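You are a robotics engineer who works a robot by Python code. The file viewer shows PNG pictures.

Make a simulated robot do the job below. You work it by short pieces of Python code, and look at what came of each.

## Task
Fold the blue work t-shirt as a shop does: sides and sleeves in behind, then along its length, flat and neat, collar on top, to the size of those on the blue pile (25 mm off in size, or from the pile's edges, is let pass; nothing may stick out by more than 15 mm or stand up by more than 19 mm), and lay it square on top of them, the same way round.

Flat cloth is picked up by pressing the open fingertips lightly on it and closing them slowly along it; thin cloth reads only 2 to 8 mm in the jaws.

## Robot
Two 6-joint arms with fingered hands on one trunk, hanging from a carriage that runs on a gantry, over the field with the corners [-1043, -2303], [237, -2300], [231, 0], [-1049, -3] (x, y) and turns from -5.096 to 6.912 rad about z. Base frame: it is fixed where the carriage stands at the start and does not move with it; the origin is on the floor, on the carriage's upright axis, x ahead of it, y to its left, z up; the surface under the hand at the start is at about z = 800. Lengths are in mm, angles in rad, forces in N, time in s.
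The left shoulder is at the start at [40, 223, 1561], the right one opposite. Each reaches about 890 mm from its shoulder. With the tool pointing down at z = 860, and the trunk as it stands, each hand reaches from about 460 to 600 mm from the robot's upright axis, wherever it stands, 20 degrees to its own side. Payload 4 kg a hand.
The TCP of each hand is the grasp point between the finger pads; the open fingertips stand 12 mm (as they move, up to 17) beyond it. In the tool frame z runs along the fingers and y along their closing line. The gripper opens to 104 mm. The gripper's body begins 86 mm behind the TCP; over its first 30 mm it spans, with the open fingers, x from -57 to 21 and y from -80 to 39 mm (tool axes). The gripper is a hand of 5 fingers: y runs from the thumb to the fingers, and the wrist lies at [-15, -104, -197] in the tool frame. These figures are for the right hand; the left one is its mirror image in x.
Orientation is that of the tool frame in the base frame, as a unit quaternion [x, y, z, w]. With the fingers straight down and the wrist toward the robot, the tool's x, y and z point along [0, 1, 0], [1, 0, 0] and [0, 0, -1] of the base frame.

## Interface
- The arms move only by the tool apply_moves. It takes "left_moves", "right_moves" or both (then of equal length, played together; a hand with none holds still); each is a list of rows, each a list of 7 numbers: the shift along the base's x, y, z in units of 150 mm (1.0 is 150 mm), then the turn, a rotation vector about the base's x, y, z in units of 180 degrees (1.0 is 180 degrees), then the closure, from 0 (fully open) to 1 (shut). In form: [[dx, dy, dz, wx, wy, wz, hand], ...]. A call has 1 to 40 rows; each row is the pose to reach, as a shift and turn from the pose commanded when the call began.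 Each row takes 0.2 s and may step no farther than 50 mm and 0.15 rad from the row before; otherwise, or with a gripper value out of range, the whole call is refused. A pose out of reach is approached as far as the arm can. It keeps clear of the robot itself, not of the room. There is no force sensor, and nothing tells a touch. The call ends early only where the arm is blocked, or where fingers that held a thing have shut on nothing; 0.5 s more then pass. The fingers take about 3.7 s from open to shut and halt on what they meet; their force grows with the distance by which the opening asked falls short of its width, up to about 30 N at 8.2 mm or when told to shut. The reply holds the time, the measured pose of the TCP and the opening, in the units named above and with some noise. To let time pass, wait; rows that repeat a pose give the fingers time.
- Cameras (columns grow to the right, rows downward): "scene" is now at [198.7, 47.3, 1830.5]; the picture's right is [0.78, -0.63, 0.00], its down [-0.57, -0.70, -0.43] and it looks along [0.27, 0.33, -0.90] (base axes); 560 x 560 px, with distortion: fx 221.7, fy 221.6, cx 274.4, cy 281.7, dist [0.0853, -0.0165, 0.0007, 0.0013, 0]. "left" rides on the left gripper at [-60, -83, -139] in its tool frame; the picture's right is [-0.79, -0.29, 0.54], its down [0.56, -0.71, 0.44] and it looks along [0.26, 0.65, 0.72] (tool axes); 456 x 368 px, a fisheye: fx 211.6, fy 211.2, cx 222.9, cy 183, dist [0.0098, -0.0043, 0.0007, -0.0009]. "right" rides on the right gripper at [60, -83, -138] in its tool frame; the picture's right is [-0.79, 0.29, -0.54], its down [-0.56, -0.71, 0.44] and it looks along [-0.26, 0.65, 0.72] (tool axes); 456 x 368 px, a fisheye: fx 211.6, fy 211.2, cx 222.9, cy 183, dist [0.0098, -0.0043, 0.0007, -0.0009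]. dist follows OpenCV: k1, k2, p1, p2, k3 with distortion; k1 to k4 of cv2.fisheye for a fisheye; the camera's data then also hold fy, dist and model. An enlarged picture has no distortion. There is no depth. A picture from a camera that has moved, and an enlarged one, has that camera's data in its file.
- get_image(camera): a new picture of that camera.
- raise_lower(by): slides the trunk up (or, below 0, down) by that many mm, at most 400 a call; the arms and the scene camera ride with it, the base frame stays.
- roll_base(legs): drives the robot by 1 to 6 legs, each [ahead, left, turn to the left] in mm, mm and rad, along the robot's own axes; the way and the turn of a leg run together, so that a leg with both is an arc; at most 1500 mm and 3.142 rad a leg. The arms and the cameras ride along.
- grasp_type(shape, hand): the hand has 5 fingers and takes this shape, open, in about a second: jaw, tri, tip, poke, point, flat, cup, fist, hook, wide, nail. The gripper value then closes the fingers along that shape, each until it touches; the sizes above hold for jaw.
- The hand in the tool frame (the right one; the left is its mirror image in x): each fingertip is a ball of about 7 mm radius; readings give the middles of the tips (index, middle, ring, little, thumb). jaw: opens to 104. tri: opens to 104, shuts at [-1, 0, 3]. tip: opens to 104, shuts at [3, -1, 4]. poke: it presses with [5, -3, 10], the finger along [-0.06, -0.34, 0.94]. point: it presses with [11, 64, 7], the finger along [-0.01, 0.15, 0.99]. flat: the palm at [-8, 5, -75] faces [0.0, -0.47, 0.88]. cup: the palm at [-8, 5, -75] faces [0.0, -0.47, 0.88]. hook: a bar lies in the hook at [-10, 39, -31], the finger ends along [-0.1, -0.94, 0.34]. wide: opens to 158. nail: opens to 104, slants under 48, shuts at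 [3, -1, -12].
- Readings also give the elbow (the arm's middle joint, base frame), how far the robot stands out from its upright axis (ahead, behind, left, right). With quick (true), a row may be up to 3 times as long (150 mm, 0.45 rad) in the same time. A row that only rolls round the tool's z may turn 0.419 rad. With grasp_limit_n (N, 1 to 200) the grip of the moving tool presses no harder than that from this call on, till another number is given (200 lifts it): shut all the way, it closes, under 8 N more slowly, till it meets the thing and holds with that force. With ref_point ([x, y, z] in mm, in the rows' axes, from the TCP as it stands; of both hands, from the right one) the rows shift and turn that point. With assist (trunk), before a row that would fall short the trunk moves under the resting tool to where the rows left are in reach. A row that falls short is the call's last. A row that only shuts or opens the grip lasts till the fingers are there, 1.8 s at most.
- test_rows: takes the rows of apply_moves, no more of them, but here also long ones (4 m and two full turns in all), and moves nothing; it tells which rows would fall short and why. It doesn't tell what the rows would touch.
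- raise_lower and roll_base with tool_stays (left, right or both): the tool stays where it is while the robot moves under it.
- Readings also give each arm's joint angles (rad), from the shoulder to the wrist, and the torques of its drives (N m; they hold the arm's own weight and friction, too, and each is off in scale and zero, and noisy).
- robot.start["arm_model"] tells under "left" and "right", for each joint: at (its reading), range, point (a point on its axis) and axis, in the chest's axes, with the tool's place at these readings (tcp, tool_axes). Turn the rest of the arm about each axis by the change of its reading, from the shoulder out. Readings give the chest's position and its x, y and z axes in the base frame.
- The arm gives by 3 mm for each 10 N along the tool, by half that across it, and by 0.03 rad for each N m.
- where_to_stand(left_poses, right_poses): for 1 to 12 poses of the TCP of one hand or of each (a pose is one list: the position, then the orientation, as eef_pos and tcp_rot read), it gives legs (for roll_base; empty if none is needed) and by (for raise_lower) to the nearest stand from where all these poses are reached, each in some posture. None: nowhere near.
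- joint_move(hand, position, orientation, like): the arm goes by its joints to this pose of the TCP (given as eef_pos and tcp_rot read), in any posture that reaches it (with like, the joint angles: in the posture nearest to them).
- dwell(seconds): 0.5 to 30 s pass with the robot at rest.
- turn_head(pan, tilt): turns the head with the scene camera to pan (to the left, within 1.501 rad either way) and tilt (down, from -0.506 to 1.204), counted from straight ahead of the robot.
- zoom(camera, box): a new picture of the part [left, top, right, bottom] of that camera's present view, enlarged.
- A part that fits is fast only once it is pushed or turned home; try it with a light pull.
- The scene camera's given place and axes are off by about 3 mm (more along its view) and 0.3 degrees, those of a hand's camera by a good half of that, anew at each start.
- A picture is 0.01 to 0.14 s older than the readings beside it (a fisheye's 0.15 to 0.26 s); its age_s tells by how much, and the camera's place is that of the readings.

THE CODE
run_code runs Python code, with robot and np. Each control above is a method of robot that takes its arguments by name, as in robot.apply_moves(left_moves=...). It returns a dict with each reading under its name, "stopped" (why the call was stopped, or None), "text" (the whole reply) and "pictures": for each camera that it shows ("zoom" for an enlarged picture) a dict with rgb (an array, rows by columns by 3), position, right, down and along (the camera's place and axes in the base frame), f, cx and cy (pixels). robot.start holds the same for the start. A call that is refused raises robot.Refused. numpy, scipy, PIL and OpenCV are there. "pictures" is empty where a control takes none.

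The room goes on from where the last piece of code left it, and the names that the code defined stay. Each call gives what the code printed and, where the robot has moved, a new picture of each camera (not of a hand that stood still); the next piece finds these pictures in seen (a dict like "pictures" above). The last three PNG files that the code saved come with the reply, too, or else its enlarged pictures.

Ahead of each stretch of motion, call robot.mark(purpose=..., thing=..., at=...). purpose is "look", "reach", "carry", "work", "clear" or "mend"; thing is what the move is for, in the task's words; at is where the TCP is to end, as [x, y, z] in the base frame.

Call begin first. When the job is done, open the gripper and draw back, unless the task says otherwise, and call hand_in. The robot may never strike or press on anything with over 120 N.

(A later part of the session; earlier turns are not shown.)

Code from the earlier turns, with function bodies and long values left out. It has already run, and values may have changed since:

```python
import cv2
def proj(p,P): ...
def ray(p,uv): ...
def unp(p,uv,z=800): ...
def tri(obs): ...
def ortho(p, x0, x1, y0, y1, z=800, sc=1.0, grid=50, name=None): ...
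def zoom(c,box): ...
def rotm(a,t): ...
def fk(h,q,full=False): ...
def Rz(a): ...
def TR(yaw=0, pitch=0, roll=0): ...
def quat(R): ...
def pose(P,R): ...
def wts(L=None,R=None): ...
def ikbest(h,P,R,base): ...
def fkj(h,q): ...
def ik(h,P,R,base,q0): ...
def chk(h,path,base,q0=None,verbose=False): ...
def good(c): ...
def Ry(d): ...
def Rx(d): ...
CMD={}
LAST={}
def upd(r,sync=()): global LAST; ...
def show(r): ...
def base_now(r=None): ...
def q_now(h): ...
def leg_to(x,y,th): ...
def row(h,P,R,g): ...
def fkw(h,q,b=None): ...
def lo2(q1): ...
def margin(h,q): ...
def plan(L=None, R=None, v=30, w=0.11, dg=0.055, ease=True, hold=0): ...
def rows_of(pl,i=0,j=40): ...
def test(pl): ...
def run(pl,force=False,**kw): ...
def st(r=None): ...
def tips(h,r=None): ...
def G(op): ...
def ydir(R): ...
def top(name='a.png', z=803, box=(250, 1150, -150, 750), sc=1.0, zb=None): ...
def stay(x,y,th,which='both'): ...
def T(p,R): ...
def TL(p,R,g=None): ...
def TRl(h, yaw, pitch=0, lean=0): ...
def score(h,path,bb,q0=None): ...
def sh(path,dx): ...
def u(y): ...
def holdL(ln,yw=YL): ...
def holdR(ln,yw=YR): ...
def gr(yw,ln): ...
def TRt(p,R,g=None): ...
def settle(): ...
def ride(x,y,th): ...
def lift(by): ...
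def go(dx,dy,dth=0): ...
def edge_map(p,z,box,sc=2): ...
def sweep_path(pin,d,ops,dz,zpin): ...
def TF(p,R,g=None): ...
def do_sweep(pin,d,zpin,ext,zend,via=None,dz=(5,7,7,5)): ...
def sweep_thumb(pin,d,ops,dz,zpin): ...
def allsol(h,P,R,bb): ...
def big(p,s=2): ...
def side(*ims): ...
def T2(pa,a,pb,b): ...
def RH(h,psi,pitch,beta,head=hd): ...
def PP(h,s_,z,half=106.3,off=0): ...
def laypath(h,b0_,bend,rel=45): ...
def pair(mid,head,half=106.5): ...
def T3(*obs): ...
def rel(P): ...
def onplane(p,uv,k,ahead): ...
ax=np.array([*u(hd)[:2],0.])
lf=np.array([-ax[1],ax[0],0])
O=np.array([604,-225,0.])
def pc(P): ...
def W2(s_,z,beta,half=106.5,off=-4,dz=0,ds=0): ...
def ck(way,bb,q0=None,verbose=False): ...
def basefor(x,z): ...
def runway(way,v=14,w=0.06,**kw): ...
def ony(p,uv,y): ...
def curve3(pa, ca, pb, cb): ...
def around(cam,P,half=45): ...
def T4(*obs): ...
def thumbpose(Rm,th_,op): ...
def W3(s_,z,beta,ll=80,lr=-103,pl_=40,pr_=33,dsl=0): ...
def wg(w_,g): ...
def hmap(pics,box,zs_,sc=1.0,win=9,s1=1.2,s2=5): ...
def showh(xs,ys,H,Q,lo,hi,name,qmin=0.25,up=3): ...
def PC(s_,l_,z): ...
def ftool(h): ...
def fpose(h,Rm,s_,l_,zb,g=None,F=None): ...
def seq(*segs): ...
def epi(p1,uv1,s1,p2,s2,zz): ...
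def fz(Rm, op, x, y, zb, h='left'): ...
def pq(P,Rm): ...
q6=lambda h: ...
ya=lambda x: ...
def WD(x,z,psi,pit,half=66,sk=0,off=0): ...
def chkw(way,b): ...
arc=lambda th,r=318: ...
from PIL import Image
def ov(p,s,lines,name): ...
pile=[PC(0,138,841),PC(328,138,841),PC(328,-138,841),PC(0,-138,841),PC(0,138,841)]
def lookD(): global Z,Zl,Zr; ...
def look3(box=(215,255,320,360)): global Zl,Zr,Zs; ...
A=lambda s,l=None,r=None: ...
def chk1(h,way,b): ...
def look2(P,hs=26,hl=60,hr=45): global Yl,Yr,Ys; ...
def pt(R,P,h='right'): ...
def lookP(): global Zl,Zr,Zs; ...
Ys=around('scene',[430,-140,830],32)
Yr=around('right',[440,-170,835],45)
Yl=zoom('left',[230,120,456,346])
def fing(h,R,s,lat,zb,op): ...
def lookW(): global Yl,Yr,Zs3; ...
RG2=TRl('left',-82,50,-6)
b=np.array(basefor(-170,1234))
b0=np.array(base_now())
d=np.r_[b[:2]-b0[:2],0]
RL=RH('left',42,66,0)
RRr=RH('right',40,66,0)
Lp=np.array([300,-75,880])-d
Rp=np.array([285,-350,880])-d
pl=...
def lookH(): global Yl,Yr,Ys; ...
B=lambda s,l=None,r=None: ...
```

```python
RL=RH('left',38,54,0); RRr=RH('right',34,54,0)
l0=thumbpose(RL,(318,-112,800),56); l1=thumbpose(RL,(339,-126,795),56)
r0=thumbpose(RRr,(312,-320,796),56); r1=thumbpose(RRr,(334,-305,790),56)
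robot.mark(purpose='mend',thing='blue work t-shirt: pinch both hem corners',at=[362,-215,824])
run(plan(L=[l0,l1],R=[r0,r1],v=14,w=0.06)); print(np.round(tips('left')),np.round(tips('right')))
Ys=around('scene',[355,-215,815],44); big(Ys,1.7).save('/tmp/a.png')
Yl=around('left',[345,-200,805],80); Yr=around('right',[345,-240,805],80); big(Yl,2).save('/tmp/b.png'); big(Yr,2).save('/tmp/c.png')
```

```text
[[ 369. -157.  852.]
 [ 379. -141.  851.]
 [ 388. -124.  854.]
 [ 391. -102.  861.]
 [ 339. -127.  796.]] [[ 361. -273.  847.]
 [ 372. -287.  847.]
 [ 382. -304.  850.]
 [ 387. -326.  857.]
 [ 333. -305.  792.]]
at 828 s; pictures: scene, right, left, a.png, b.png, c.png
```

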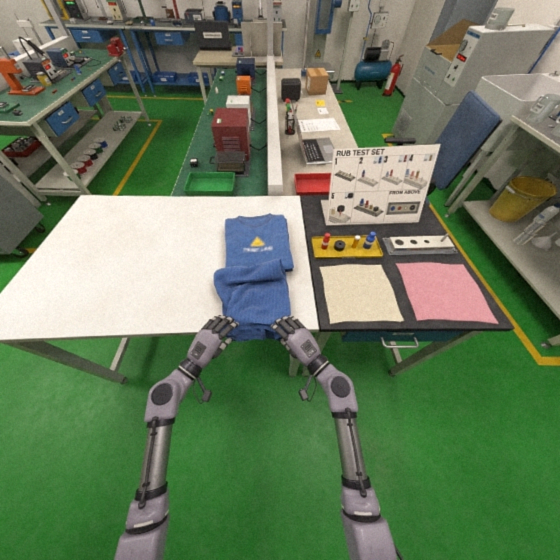

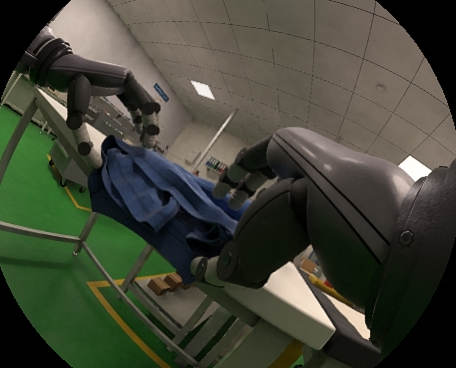

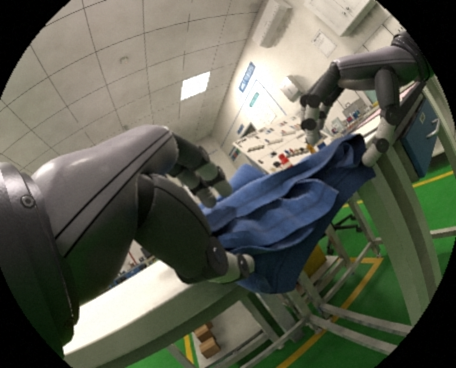

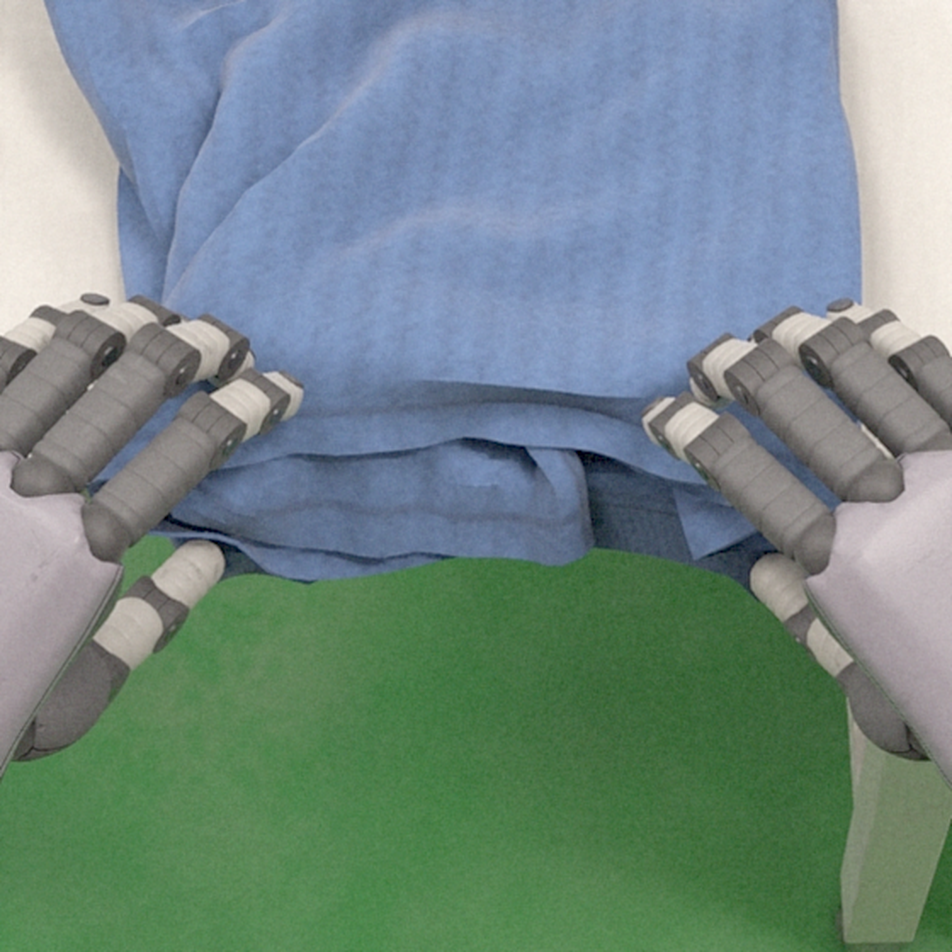

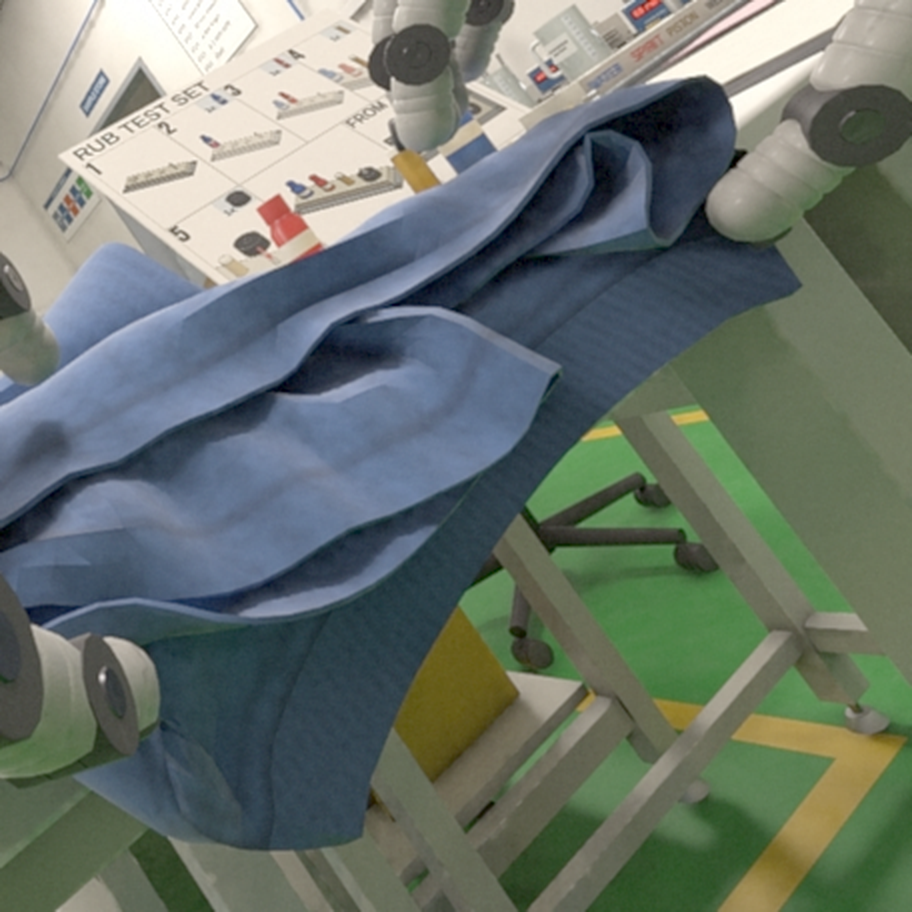

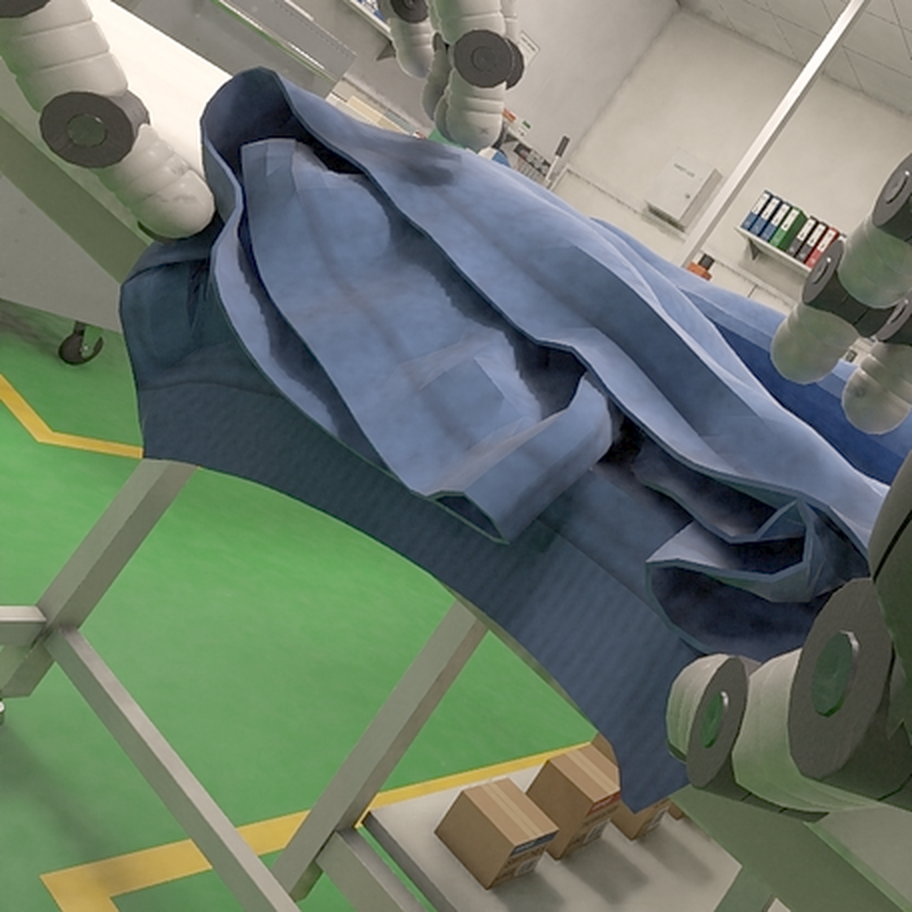

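```python
def shut(R,th): 
    w=thumbpose(R,th,0); return (w[0],R,1.0)
L=[thumbpose(RL,(347,-129,799),54),thumbpose(RL,(358,-131,811),32),shut(RL,(365,-132,822))]
R=[thumbpose(RRr,(341,-301,789),56),thumbpose(RRr,(351,-298,804),34),shut(RRr,(358,-296,818))]
run(plan(L=L,R=R,v=6,dg=0.05,ease=False,hold=3)); print(LAST['left_opening'],LAST['right_opening'],CMD['left']['P'],CMD['right']['P'])
run(plan(L=[((392,-132,880),None,1)],R=[((392,-298,880),None,1)],v=10)); st()
Ys=around('scene',[385,-215,845],46); big(Ys,1.7).save('/tmp/a.png')
Yl=around('left',[385,-210,845],90); Yr=around('right',[385,-230,845],90); big(Yl,2).save('/tmp/b.png'); big(Yr,2).save('/tmp/c.png')
```

```text
5.1 5.5 [ 366.8972829  -133.25578416  830.23549171] [ 359.78061437 -294.58363538  826.23549171]
left pos [391.2, -132.1, 879.5] err [-0.8 -0.1 -0.5] open 3.7 q [0.047, 0.035, 0.0, 1.859, 1.229, -0.717, -1.068] tq [13.34, -0.11, 0.13, 12.53, 0.24, 0.67, 0.05]
right pos [391.2, -297.9, 879.4] err [-0.8  0.1 -0.6] open 5.1 q [-0.014, -0.197, 0.0, 1.915, 1.002, -0.717, -1.091] tq [7.2, -4.55, 0.2, 7.42, 0.64, 0.83, 0.1]
base [-1.7090e+02 -2.8320e+02  7.7000e-02  1.2343e+03] t 835.5
at 836 s; pictures: scene, right, left, a.png, b.png, c.png
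```

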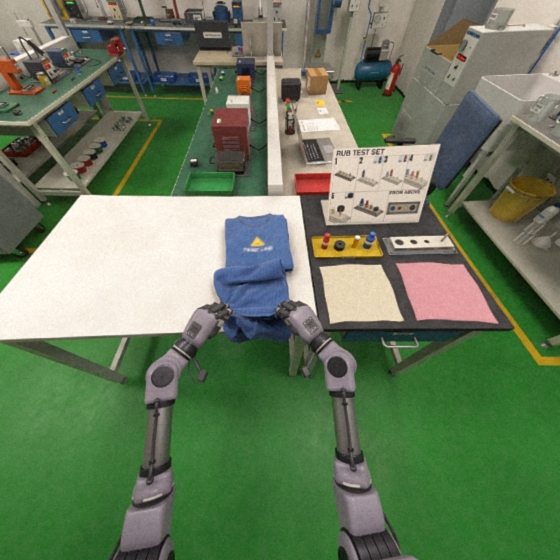

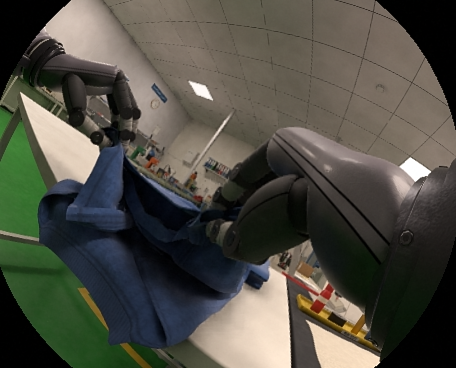

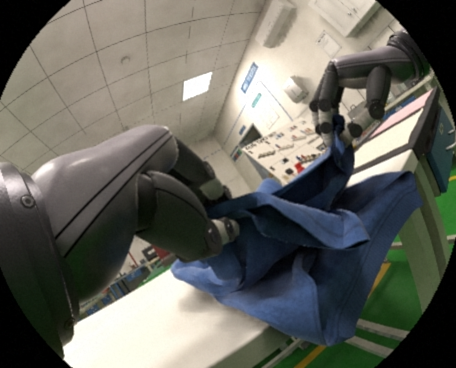

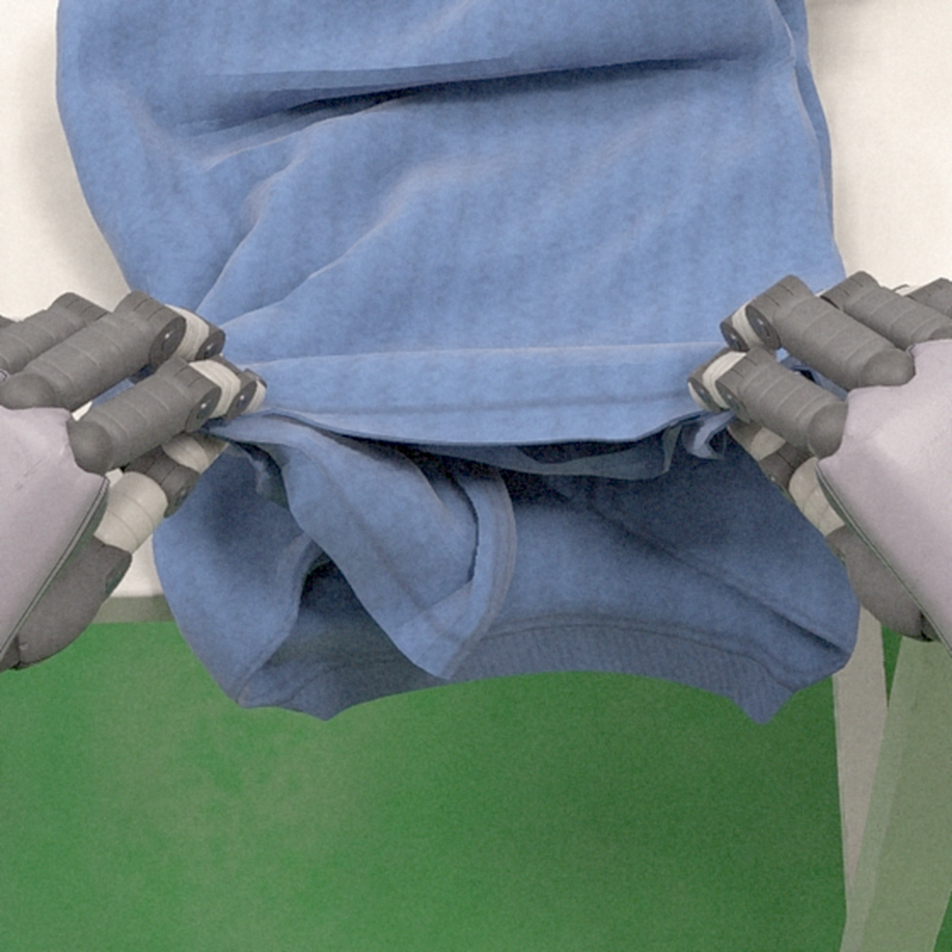

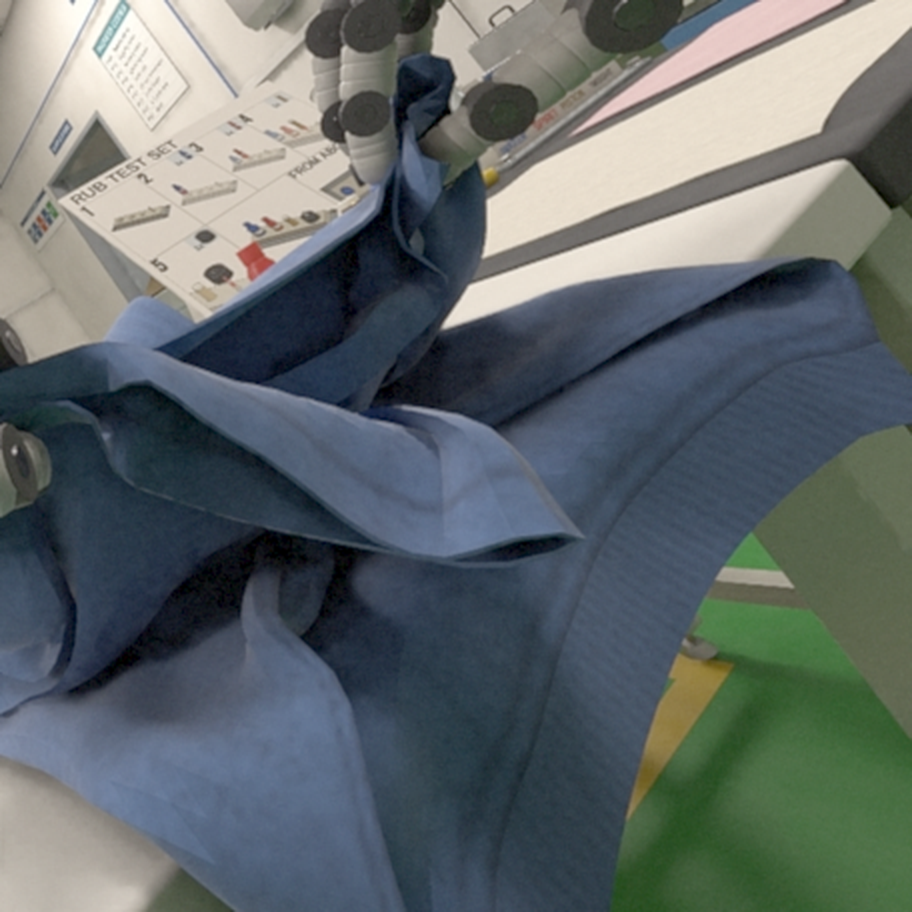

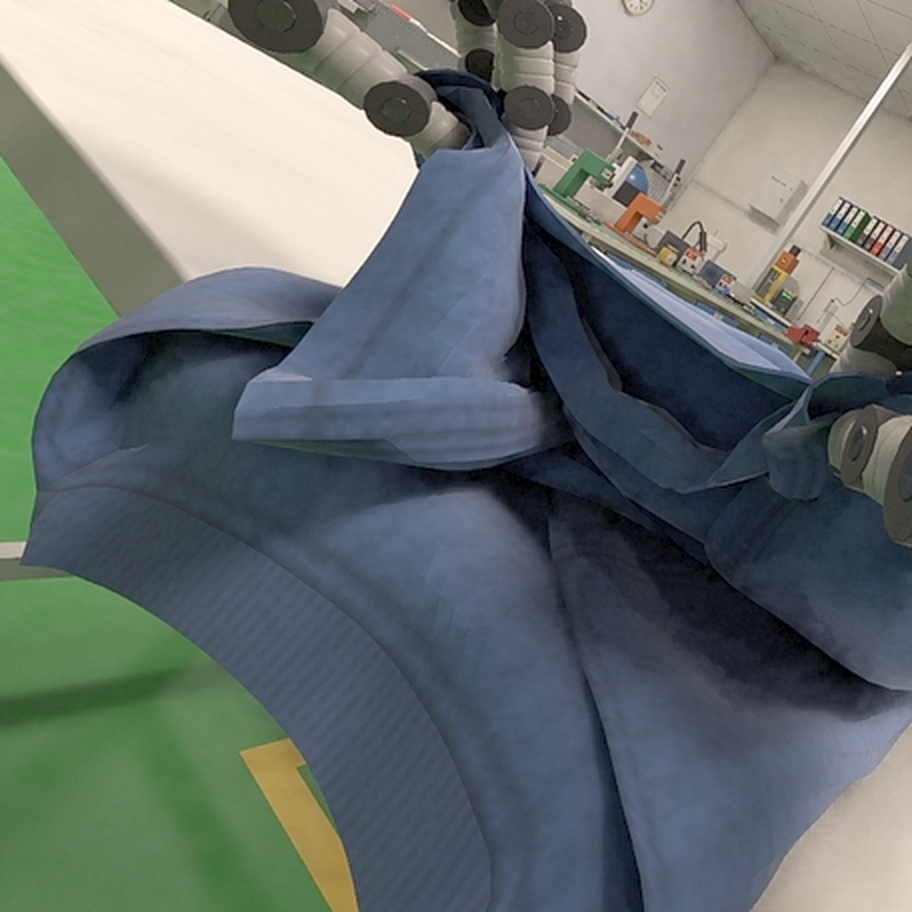

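```python
robot.mark(purpose='mend',thing='blue work t-shirt: open the hem half onto the pile',at=[660,-225,1160])
way=[WD(460,975,38,54,85,0,18),WD(550,1090,36,52,86,0,8),WD(615,1165,32,50,86,0,-4),WD(670,1160,30,48,86,0,-12)]
runway(way,v=16); st()
Z=zoom('scene',[195,170,355,330]); ov(Z,1.8,[(pile,'red')],'/tmp/a.png')
```

```text
left pos [662.8, -142.6, 1159.5] err [-0.8 -0.3 -0.5] open 3.7 q [1.117, -0.136, 0.0, 0.997, 0.597, -0.757, -0.559] tq [28.25, -1.15, 0.22, 12.26, -0.64, 1.24, 0.02]
right pos [675.1, -313.6, 1160.1] err [-1.3  0.2  0.1] open 4.8 q [1.11, -0.103, 0.0, 1.019, 0.621, -0.78, -0.557] tq [18.75, -1.18, -0.54, 7.01, -0.48, 1.35, 0.26]
base [-1.7100e+02 -2.8320e+02  7.7000e-02  1.2343e+03] t 841.7
at 842 s; pictures: scene, right, left, a.png
```

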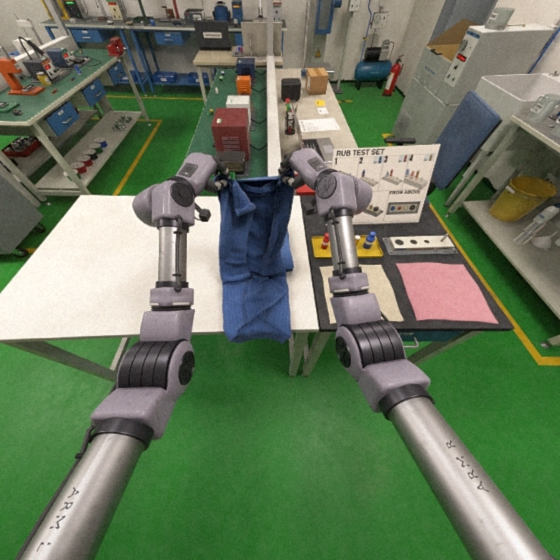

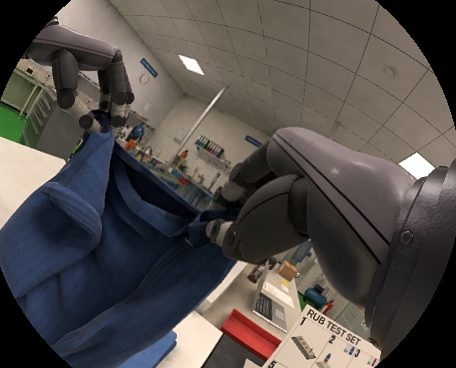

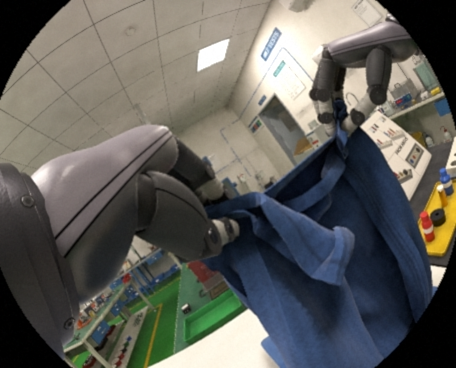

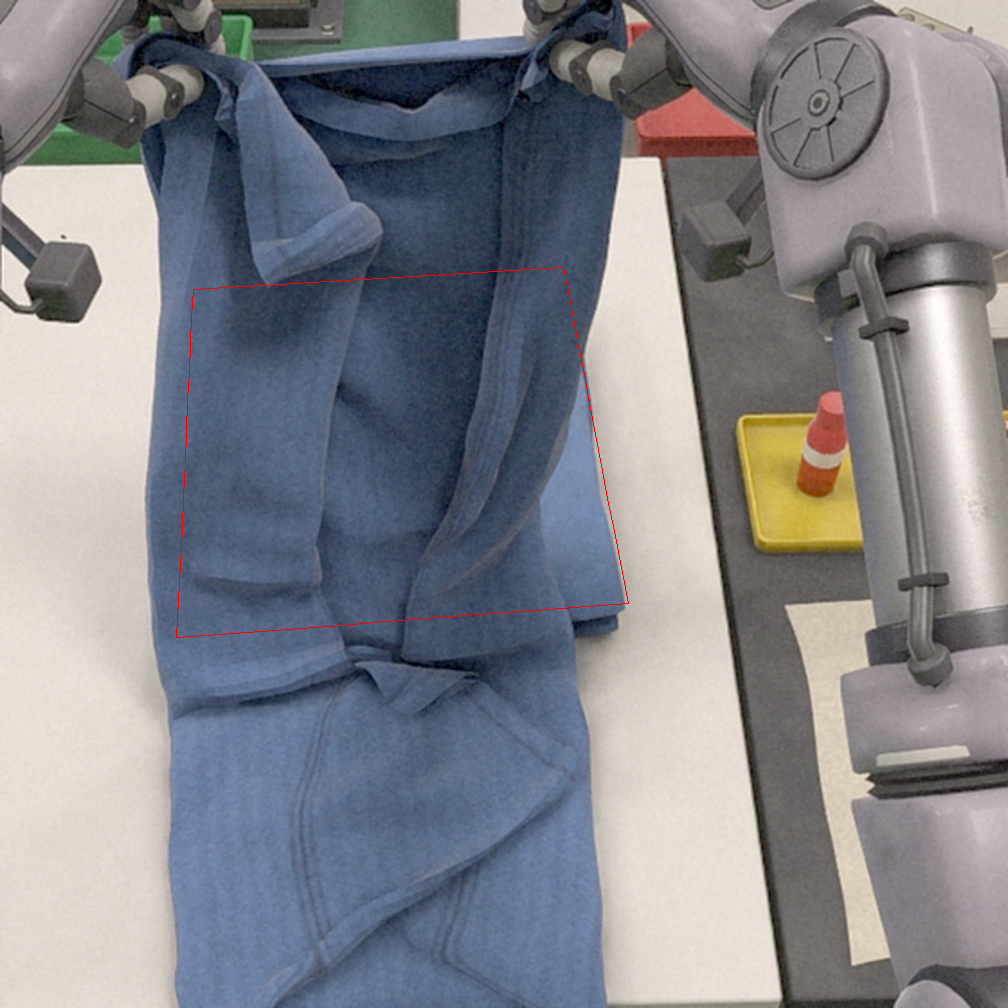

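```python
robot.mark(purpose='mend',thing='blue work t-shirt: lay the hem half open on the pile',at=[935,-228,875])
w1=[WD(735,1100,28,44,86,0,-24),WD(800,1035,26,40,86,0,-32)]; w2=[WD(875,955,24,30,86,0,-34),WD(925,897,22,22,86,0,-34)]
chkw(w1,basefor(70,1234)); chkw(w1[-1:]+w2+[WD(948,866,20,20,86,0,-34)],basefor(226,1234))
stay(*basefor(70,1234)[:3]); runway(w1,v=16)
stay(*basefor(226,1234)[:3]); runway(w2,v=14); st()
Z=around('scene',[720,-225,830],105); ov(Z,1.8,[(pile,'red')],'/tmp/a.png')
```

```text
left [ 729. -149. 1100.] e 0.0 [ 0.57 -0.35  1.88  0.25 -1.17 -0.44] elb [ 303. -143.  979.]
left [ 794. -153. 1035.] e 0.2 [ 0.65 -0.3   1.54  0.25 -0.94 -0.45] elb [ 323. -125.  990.]
right [ 741. -321. 1100.] e 0.1 [ 0.57 -0.21  1.91  0.36 -1.18 -0.39] elb [ 328. -396.  968.]
right [ 806. -324. 1035.] e 0.3 [ 0.64 -0.16  1.58  0.38 -0.98 -0.43] elb [ 350. -413.  980.]
left [ 794. -153. 1035.] e 22.8 [ 0.3  -0.4   2.14  0.31 -1.27 -0.54] elb [ 381. -153.  940.]
left [ 869. -149.  955.] e 3.7 [ 0.42 -0.4   1.74  0.1  -1.08 -0.48] elb [ 415. -150.  957.]
left [ 919. -145.  897.] e 0.0 [ 0.56 -0.35  1.37  0.01 -0.96 -0.36] elb [ 455. -129.  976.]
left [ 942. -143.  866.] e 0.0 [ 0.63 -0.32  1.16 -0.02 -0.84 -0.29] elb [ 473. -120.  987.]
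right [ 806. -324. 1035.] e 0.0 [ 0.28 -0.32  2.2   0.28 -1.27 -0.47] elb [ 395. -357.  928.]
right [ 881. -320.  955.] e 0.0 [ 0.41 -0.24  1.8   0.22 -1.13 -0.43] elb [ 437. -379.  940.]
right [ 931. -317.  897.] e 0.3 [ 0.55 -0.21  1.44  0.16 -1.02 -0.38] elb [ 478. -385.  963.]
right [ 954. -315.  866.] e 0.0 [ 0.61 -0.2   1.24  0.13 -0.9  -0.35] elb [ 495. -387.  975.]
NOT RUN ['left hand would fall short: row 12, 13, 14, 15 (row 12: the arm is stretched; short by 4.0 mm and 0.0 rad; no clear posture reaches the last pose from here; with assist the robot looks for a place from which the rows are in reach)', 'right hand would fall short: row 13, 14, 15 (row 13: the arm is stretched; short by 11.0 mm and 0.017 rad; no clear posture reaches the last pose from here; with assist the robot looks for a place from which the rows are in reach)']
Traceback (most recent call last):
  File "code337", line 5, in <module>
    stay(*basefor(226,1234)[:3]); runway(w2,v=14); st()
                                  ~~~~~~^^^^^^^^^
  File "code142", line 2, in runway
    pl=plan(L=[w_[0] for w_ in way],R=[w_[1] for w_ in way],v=v,w=w,**kw); return run(pl)
                                                                                  ~~~^^^^
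  File "code19", line 37, in run
    print('NOT RUN',t);raise RuntimeError('short')
                       ^^^^^^^^^^^^^^^^^^^^^^^^^^^
RuntimeError: short
at 851 s; pictures: scene, right, left
```

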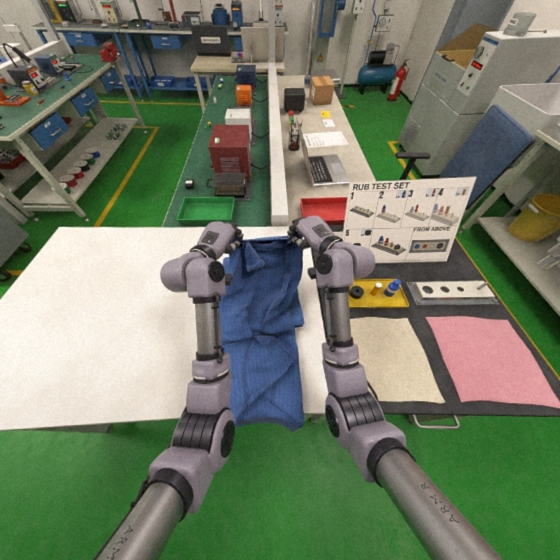

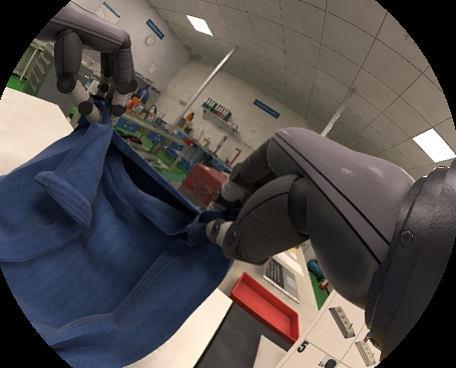

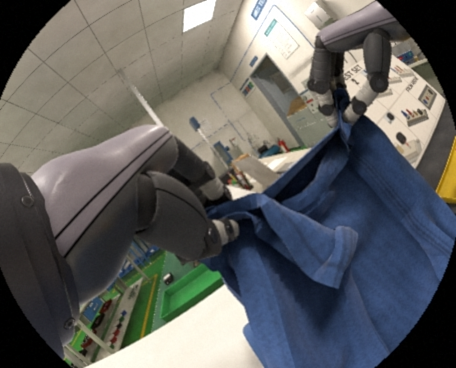

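```python
st(); print(LAST['text'][:400])
wA=[WD(850,982,30,34,86,0,-34)]
chkw(wA+[WD(870,960,32,32,86,0,-34)],base_now()); chkw([WD(870,960,34,32,86,0,-34),WD(925,897,28,24,86,0,-34),WD(948,866,24,22,86,0,-34)],basefor(226,1234))
```

```text
left pos [792.8, -152.3, 1034.8] err [0. 0. 0.] open 3.5 q [0.651, -0.3, 0.0, 1.532, 0.251, -0.941, -0.447] tq [22.53, -3.93, 0.17, 10.95, -0.82, 1.22, -0.09]
right pos [805.7, -323.8, 1034.3] err [0. 0. 0.] open 4.8 q [0.644, -0.157, 0.0, 1.58, 0.382, -0.979, -0.431] tq [16.14, -1.64, -0.25, 6.98, -0.62, 1.39, 0.1]
base [ 6.8700e+01 -2.6490e+02  7.6000e-02  1.2343e+03] t 851.3
clock: 851.3
left_eef_pos: [792.8, -152.3, 1034.8]
left_tcp_rot: [0.778, 0.527, 0.19, 0.283]
left_opening: 3.5
left_shape: jaw
left_fingertips: [[-6.4, 10.6, 4.0], [10.1, 11.2, 4.3], [25.8, 4.7, 0.6], [44.2, 5.1, -12.0], [0.4, -3.8, 1.0]]
left_joint angles: [0.651, -0.3, 0.0, 1.532, 0.251, -0.941, -0.447]
left_joint torques: [22.53, -3.93, 0.17, 10.95, -0.82, 1.22, -0.09]
left_elbow: [322.0, -124.
left [ 844. -151.  982.] e 0.0 [ 0.82 -0.22  1.14  0.39 -0.84 -0.54] elb [ 362.  -93. 1026.]
left [ 864. -149.  960.] e 0.1 [ 0.92 -0.19  0.92  0.49 -0.77 -0.63] elb [ 382.  -81. 1053.]
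right [ 856. -322.  982.] e 0.0 [ 0.81 -0.09  1.19  0.53 -0.89 -0.58] elb [ 390. -432. 1019.]
right [ 876. -321.  960.] e 0.1 [ 0.9  -0.07  0.97  0.62 -0.84 -0.68] elb [ 411. -437. 1045.]
left [ 864. -149.  960.] e 0.2 [ 0.43 -0.31  1.77  0.33 -1.17 -0.58] elb [ 421. -122.  949.]
left [ 919. -145.  897.] e 0.0 [ 0.56 -0.3   1.39  0.18 -0.98 -0.48] elb [ 457. -114.  972.]
left [ 942. -143.  866.] e 0.0 [ 0.62 -0.29  1.18  0.11 -0.84 -0.4 ] elb [ 472. -111.  984.]
right [ 876. -321.  960.] e 0.2 [ 0.43 -0.13  1.81  0.49 -1.18 -0.53] elb [ 447. -417.  936.]
right [ 931. -317.  897.] e 0.0 [ 0.55 -0.16  1.44  0.32 -1.03 -0.5 ] elb [ 482. -402.  961.]
right [ 954. -315.  866.] e 0.0 [ 0.61 -0.17  1.25  0.25 -0.9  -0.45] elb [ 496. -397.  973.]
at 851 s; pictures: none, as the robot has not moved
```

```python
runway([WD(865,966,38,34,86,0,-34)],v=16)
bb=np.array(basefor(226,1234)); bb[1]-=28
r=stay(*bb[:3]); print(np.round(base_now(),2))
runway([WD(925,897,30,24,86,0,-34)],v=14); st()
Z=around('scene',[720,-225,830],115); ov(Z,1.8,[(pile,'red')],'/tmp/a.png')
```

```text
[ 2.2520e+02 -2.8170e+02  8.0000e-02  1.2343e+03]
left pos [919.0, -145.1, 896.7] err [ 0.4  0.  -0.3] open 3.5 q [0.574, -0.216, 0.0, 1.393, 0.305, -1.018, -0.531] tq [21.66, -3.17, 0.26, 12.27, -0.97, 1.06, -0.11]
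right pos [931.6, -316.1, 897.2] err [0.2 0.5 0.2] open 4.8 q [0.572, -0.211, 0.0, 1.4, 0.304, -1.019, -0.527] tq [14.67, -4.52, 0.1, 6.95, -0.91, 1.23, 0.06]
base [ 2.2510e+02 -2.8170e+02  7.5000e-02  1.2343e+03] t 859.6
at 860 s; pictures: scene, right, left, a.png
```

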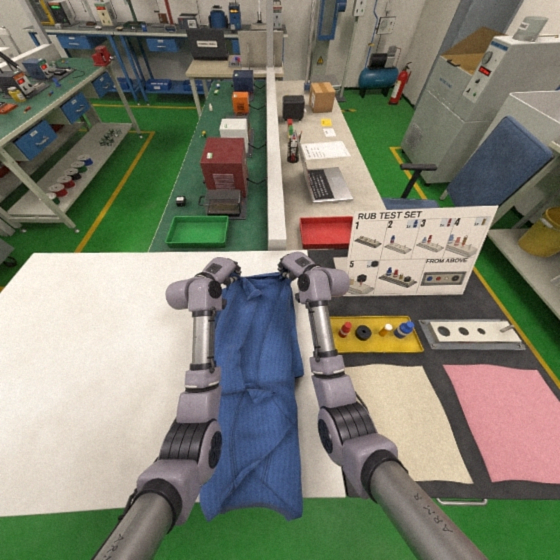

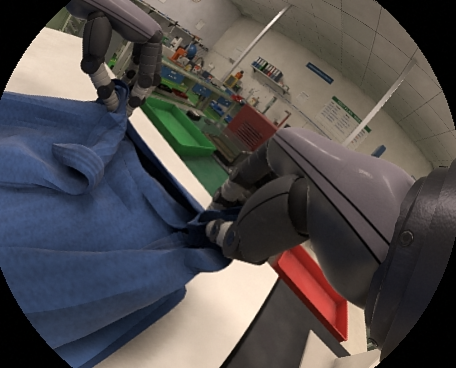

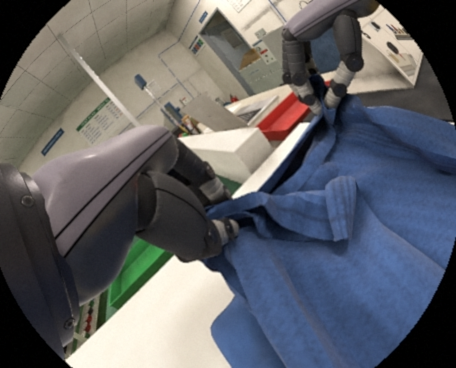

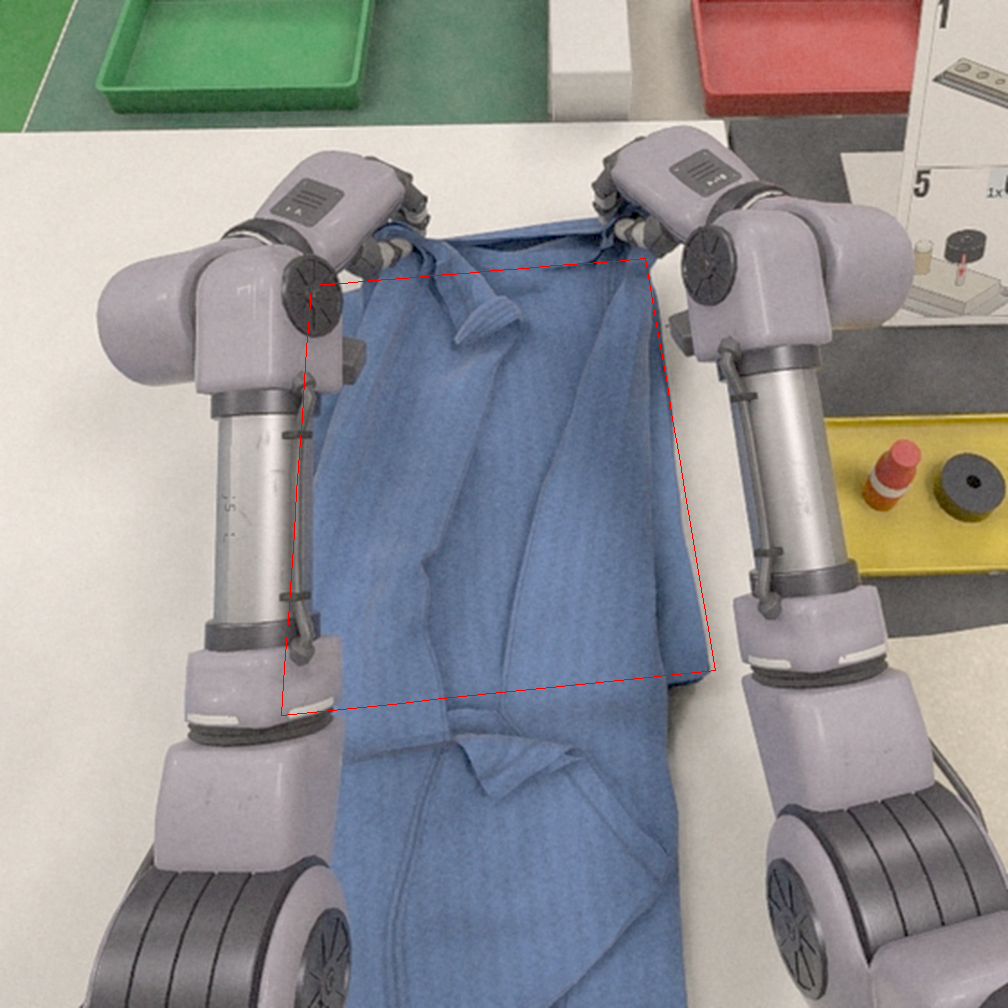

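```python
robot.mark(purpose='clear',thing='blue work t-shirt: set the hem down and let go',at=[900,-235,990])
w1=WD(944,866,26,22,86,0,-34); w2=wg(WD(952,868,26,22,86,0,-34),G(26)); w3=wg(WD(950,900,26,24,90,0,-34),G(30)); w4=wg(WD(850,985,50,26,170,0,-30),G(40))
pl=seq(dict(L=[w1[0]],R=[w1[1]],v=10),dict(L=[w2[0]],R=[w2[1]],v=6,dg=0.04,ease=False,hold=2),dict(L=[w3[0],w4[0]],R=[w3[1],w4[1]],v=20,w=0.08))
print(test(pl)); run(pl); st()
Zf=around('scene',[640,-225,830],135); ov(Zf,1.9,[(pile,'red')],'/tmp/a.png')
```

```text
['every row is in reach']
left pos [837.2, -63.4, 985.1] err [-0.1 -0.4  0.1] open 39.3 q [0.553, 0.162, 0.0, 1.761, 0.915, -1.433, -0.586] tq [20.93, 1.08, 0.18, 9.88, -0.08, 0.81, 0.05]
right pos [862.7, -401.8, 984.7] err [-0.   0.2 -0.3] open 39.1 q [0.55, 0.15, 0.0, 1.765, 0.902, -1.429, -0.585] tq [13.88, 2.04, 0.04, 6.19, 0.08, 1.05, 0.38]
base [ 2.2530e+02 -2.8180e+02  7.5000e-02  1.2343e+03] t 865.3
at 865 s; pictures: scene, right, left, a.png
```

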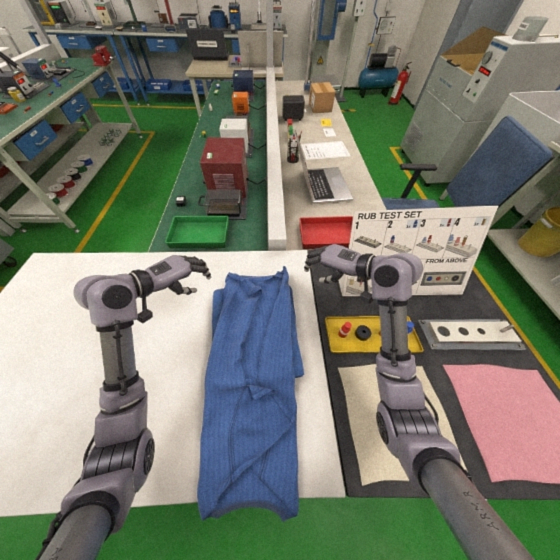

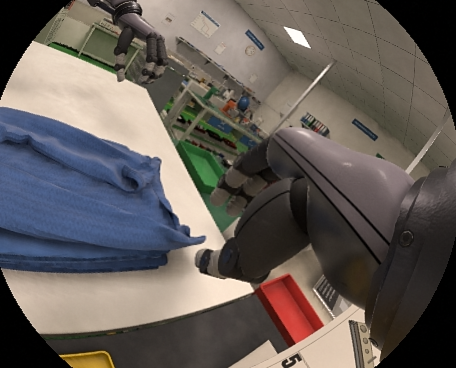

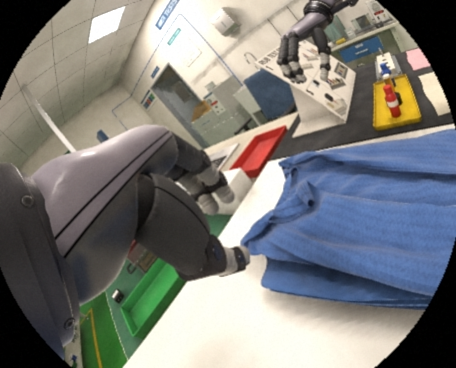

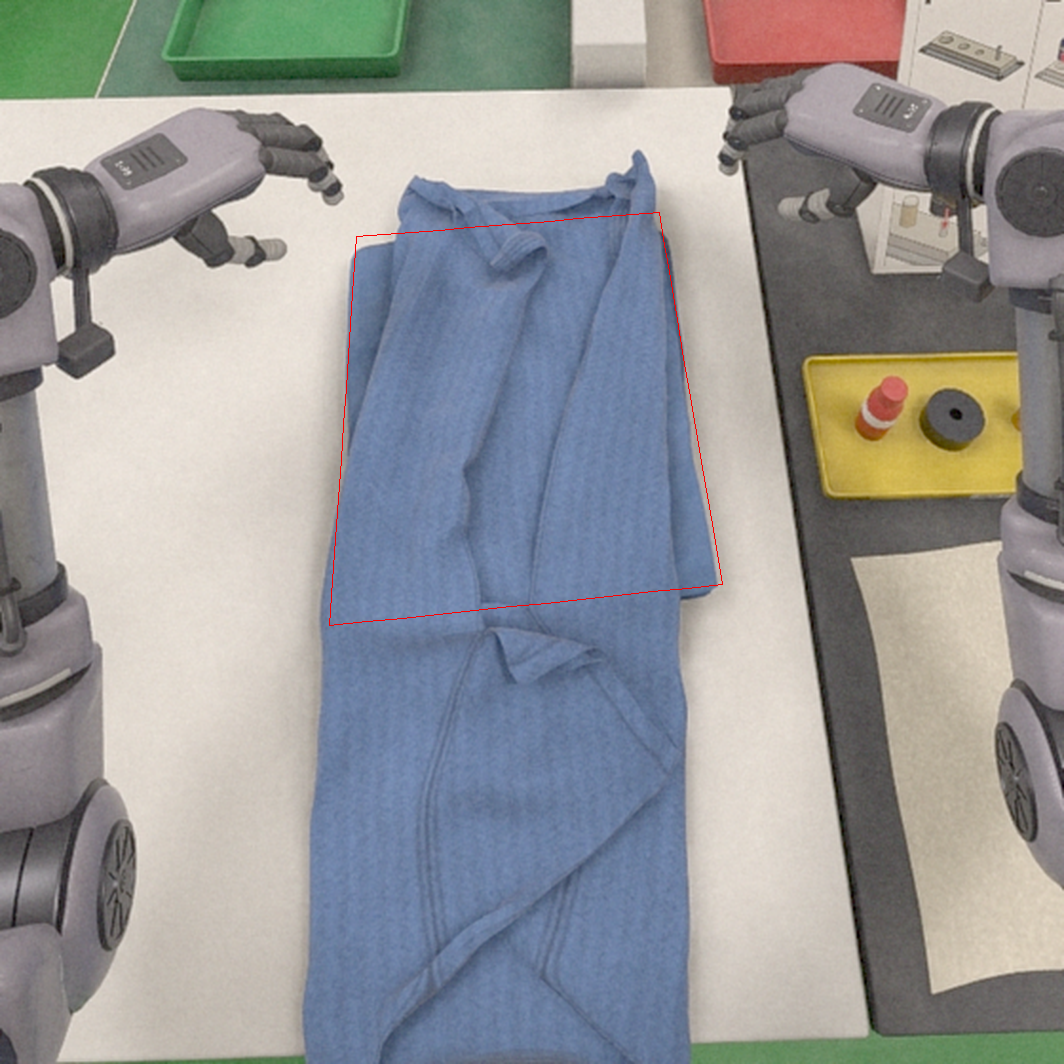

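```python
def pmap(p,s0,s1,zf,l0=-200,l1=200,sc=1.5,name=None,lines=(138,-138)):
    ss=np.arange(s1,s0,-1/sc); ls=np.arange(l1,l0,-1/sc); S,Lt=np.meshgrid(ss,ls,indexing='ij')
    P=np.array([O[0],O[1],0.])+S[...,None]*ax+Lt[...,None]*lf; P[...,2]=zf(S) if callable(zf) else zf
    uv=proj(p,P).astype(np.float32); im=cv2.remap(p['rgb'],uv[...,0],uv[...,1],cv2.INTER_CUBIC)
    im=(255*(im/255.)**0.6).astype('uint8'); o=im.copy()
    for s in range(int(np.ceil(s0/50))*50,int(s1)+1,50): cv2.line(o,(0,int((s1-s)*sc)),(im.shape[1],int((s1-s)*sc)),(255,255,0),1)
    for l in range(int(np.ceil(l0/50))*50,int(l1)+1,50): cv2.line(o,(int((l1-l)*sc),0),(int((l1-l)*sc),im.shape[0]),(255,255,0),1)
    im=cv2.addWeighted(im,0.78,o,0.22,0)
    for l in lines: cv2.line(im,(int((l1-l)*sc),0),(int((l1-l)*sc),im.shape[0]),(255,0,0),1)
    for s in range(int(np.ceil(s0/50))*50,int(s1)+1,50): cv2.putText(im,str(s),(2,int((s1-s)*sc)-2),0,0.45,(200,0,0),1)
    for l in range(int(np.ceil(l0/50))*50,int(l1)+1,50): cv2.putText(im,str(l),(int((l1-l)*sc)+2,12),0,0.45,(200,0,0),1)
    if name: Image.fromarray(im).save(name)
    return Image.fromarray(im)
zst=lambda S:np.interp(S,[-45,-2],[808,848])
Z1=around('scene',[790,-215,845],62); Z2=around('scene',[480,-225,810],95)
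side(pmap(Z1,-20,400,zst,sc=2),pmap(Z2,-330,90,zst,sc=2)).save('/tmp/a.png')
Yl=around('left',[880,-210,845],85); Yr=around('right',[880,-230,845],85); side(big(Yl,1.7),big(Yr,1.7)).save('/tmp/b.png')
```

```text
at 865 s; pictures: a.png, b.png
```

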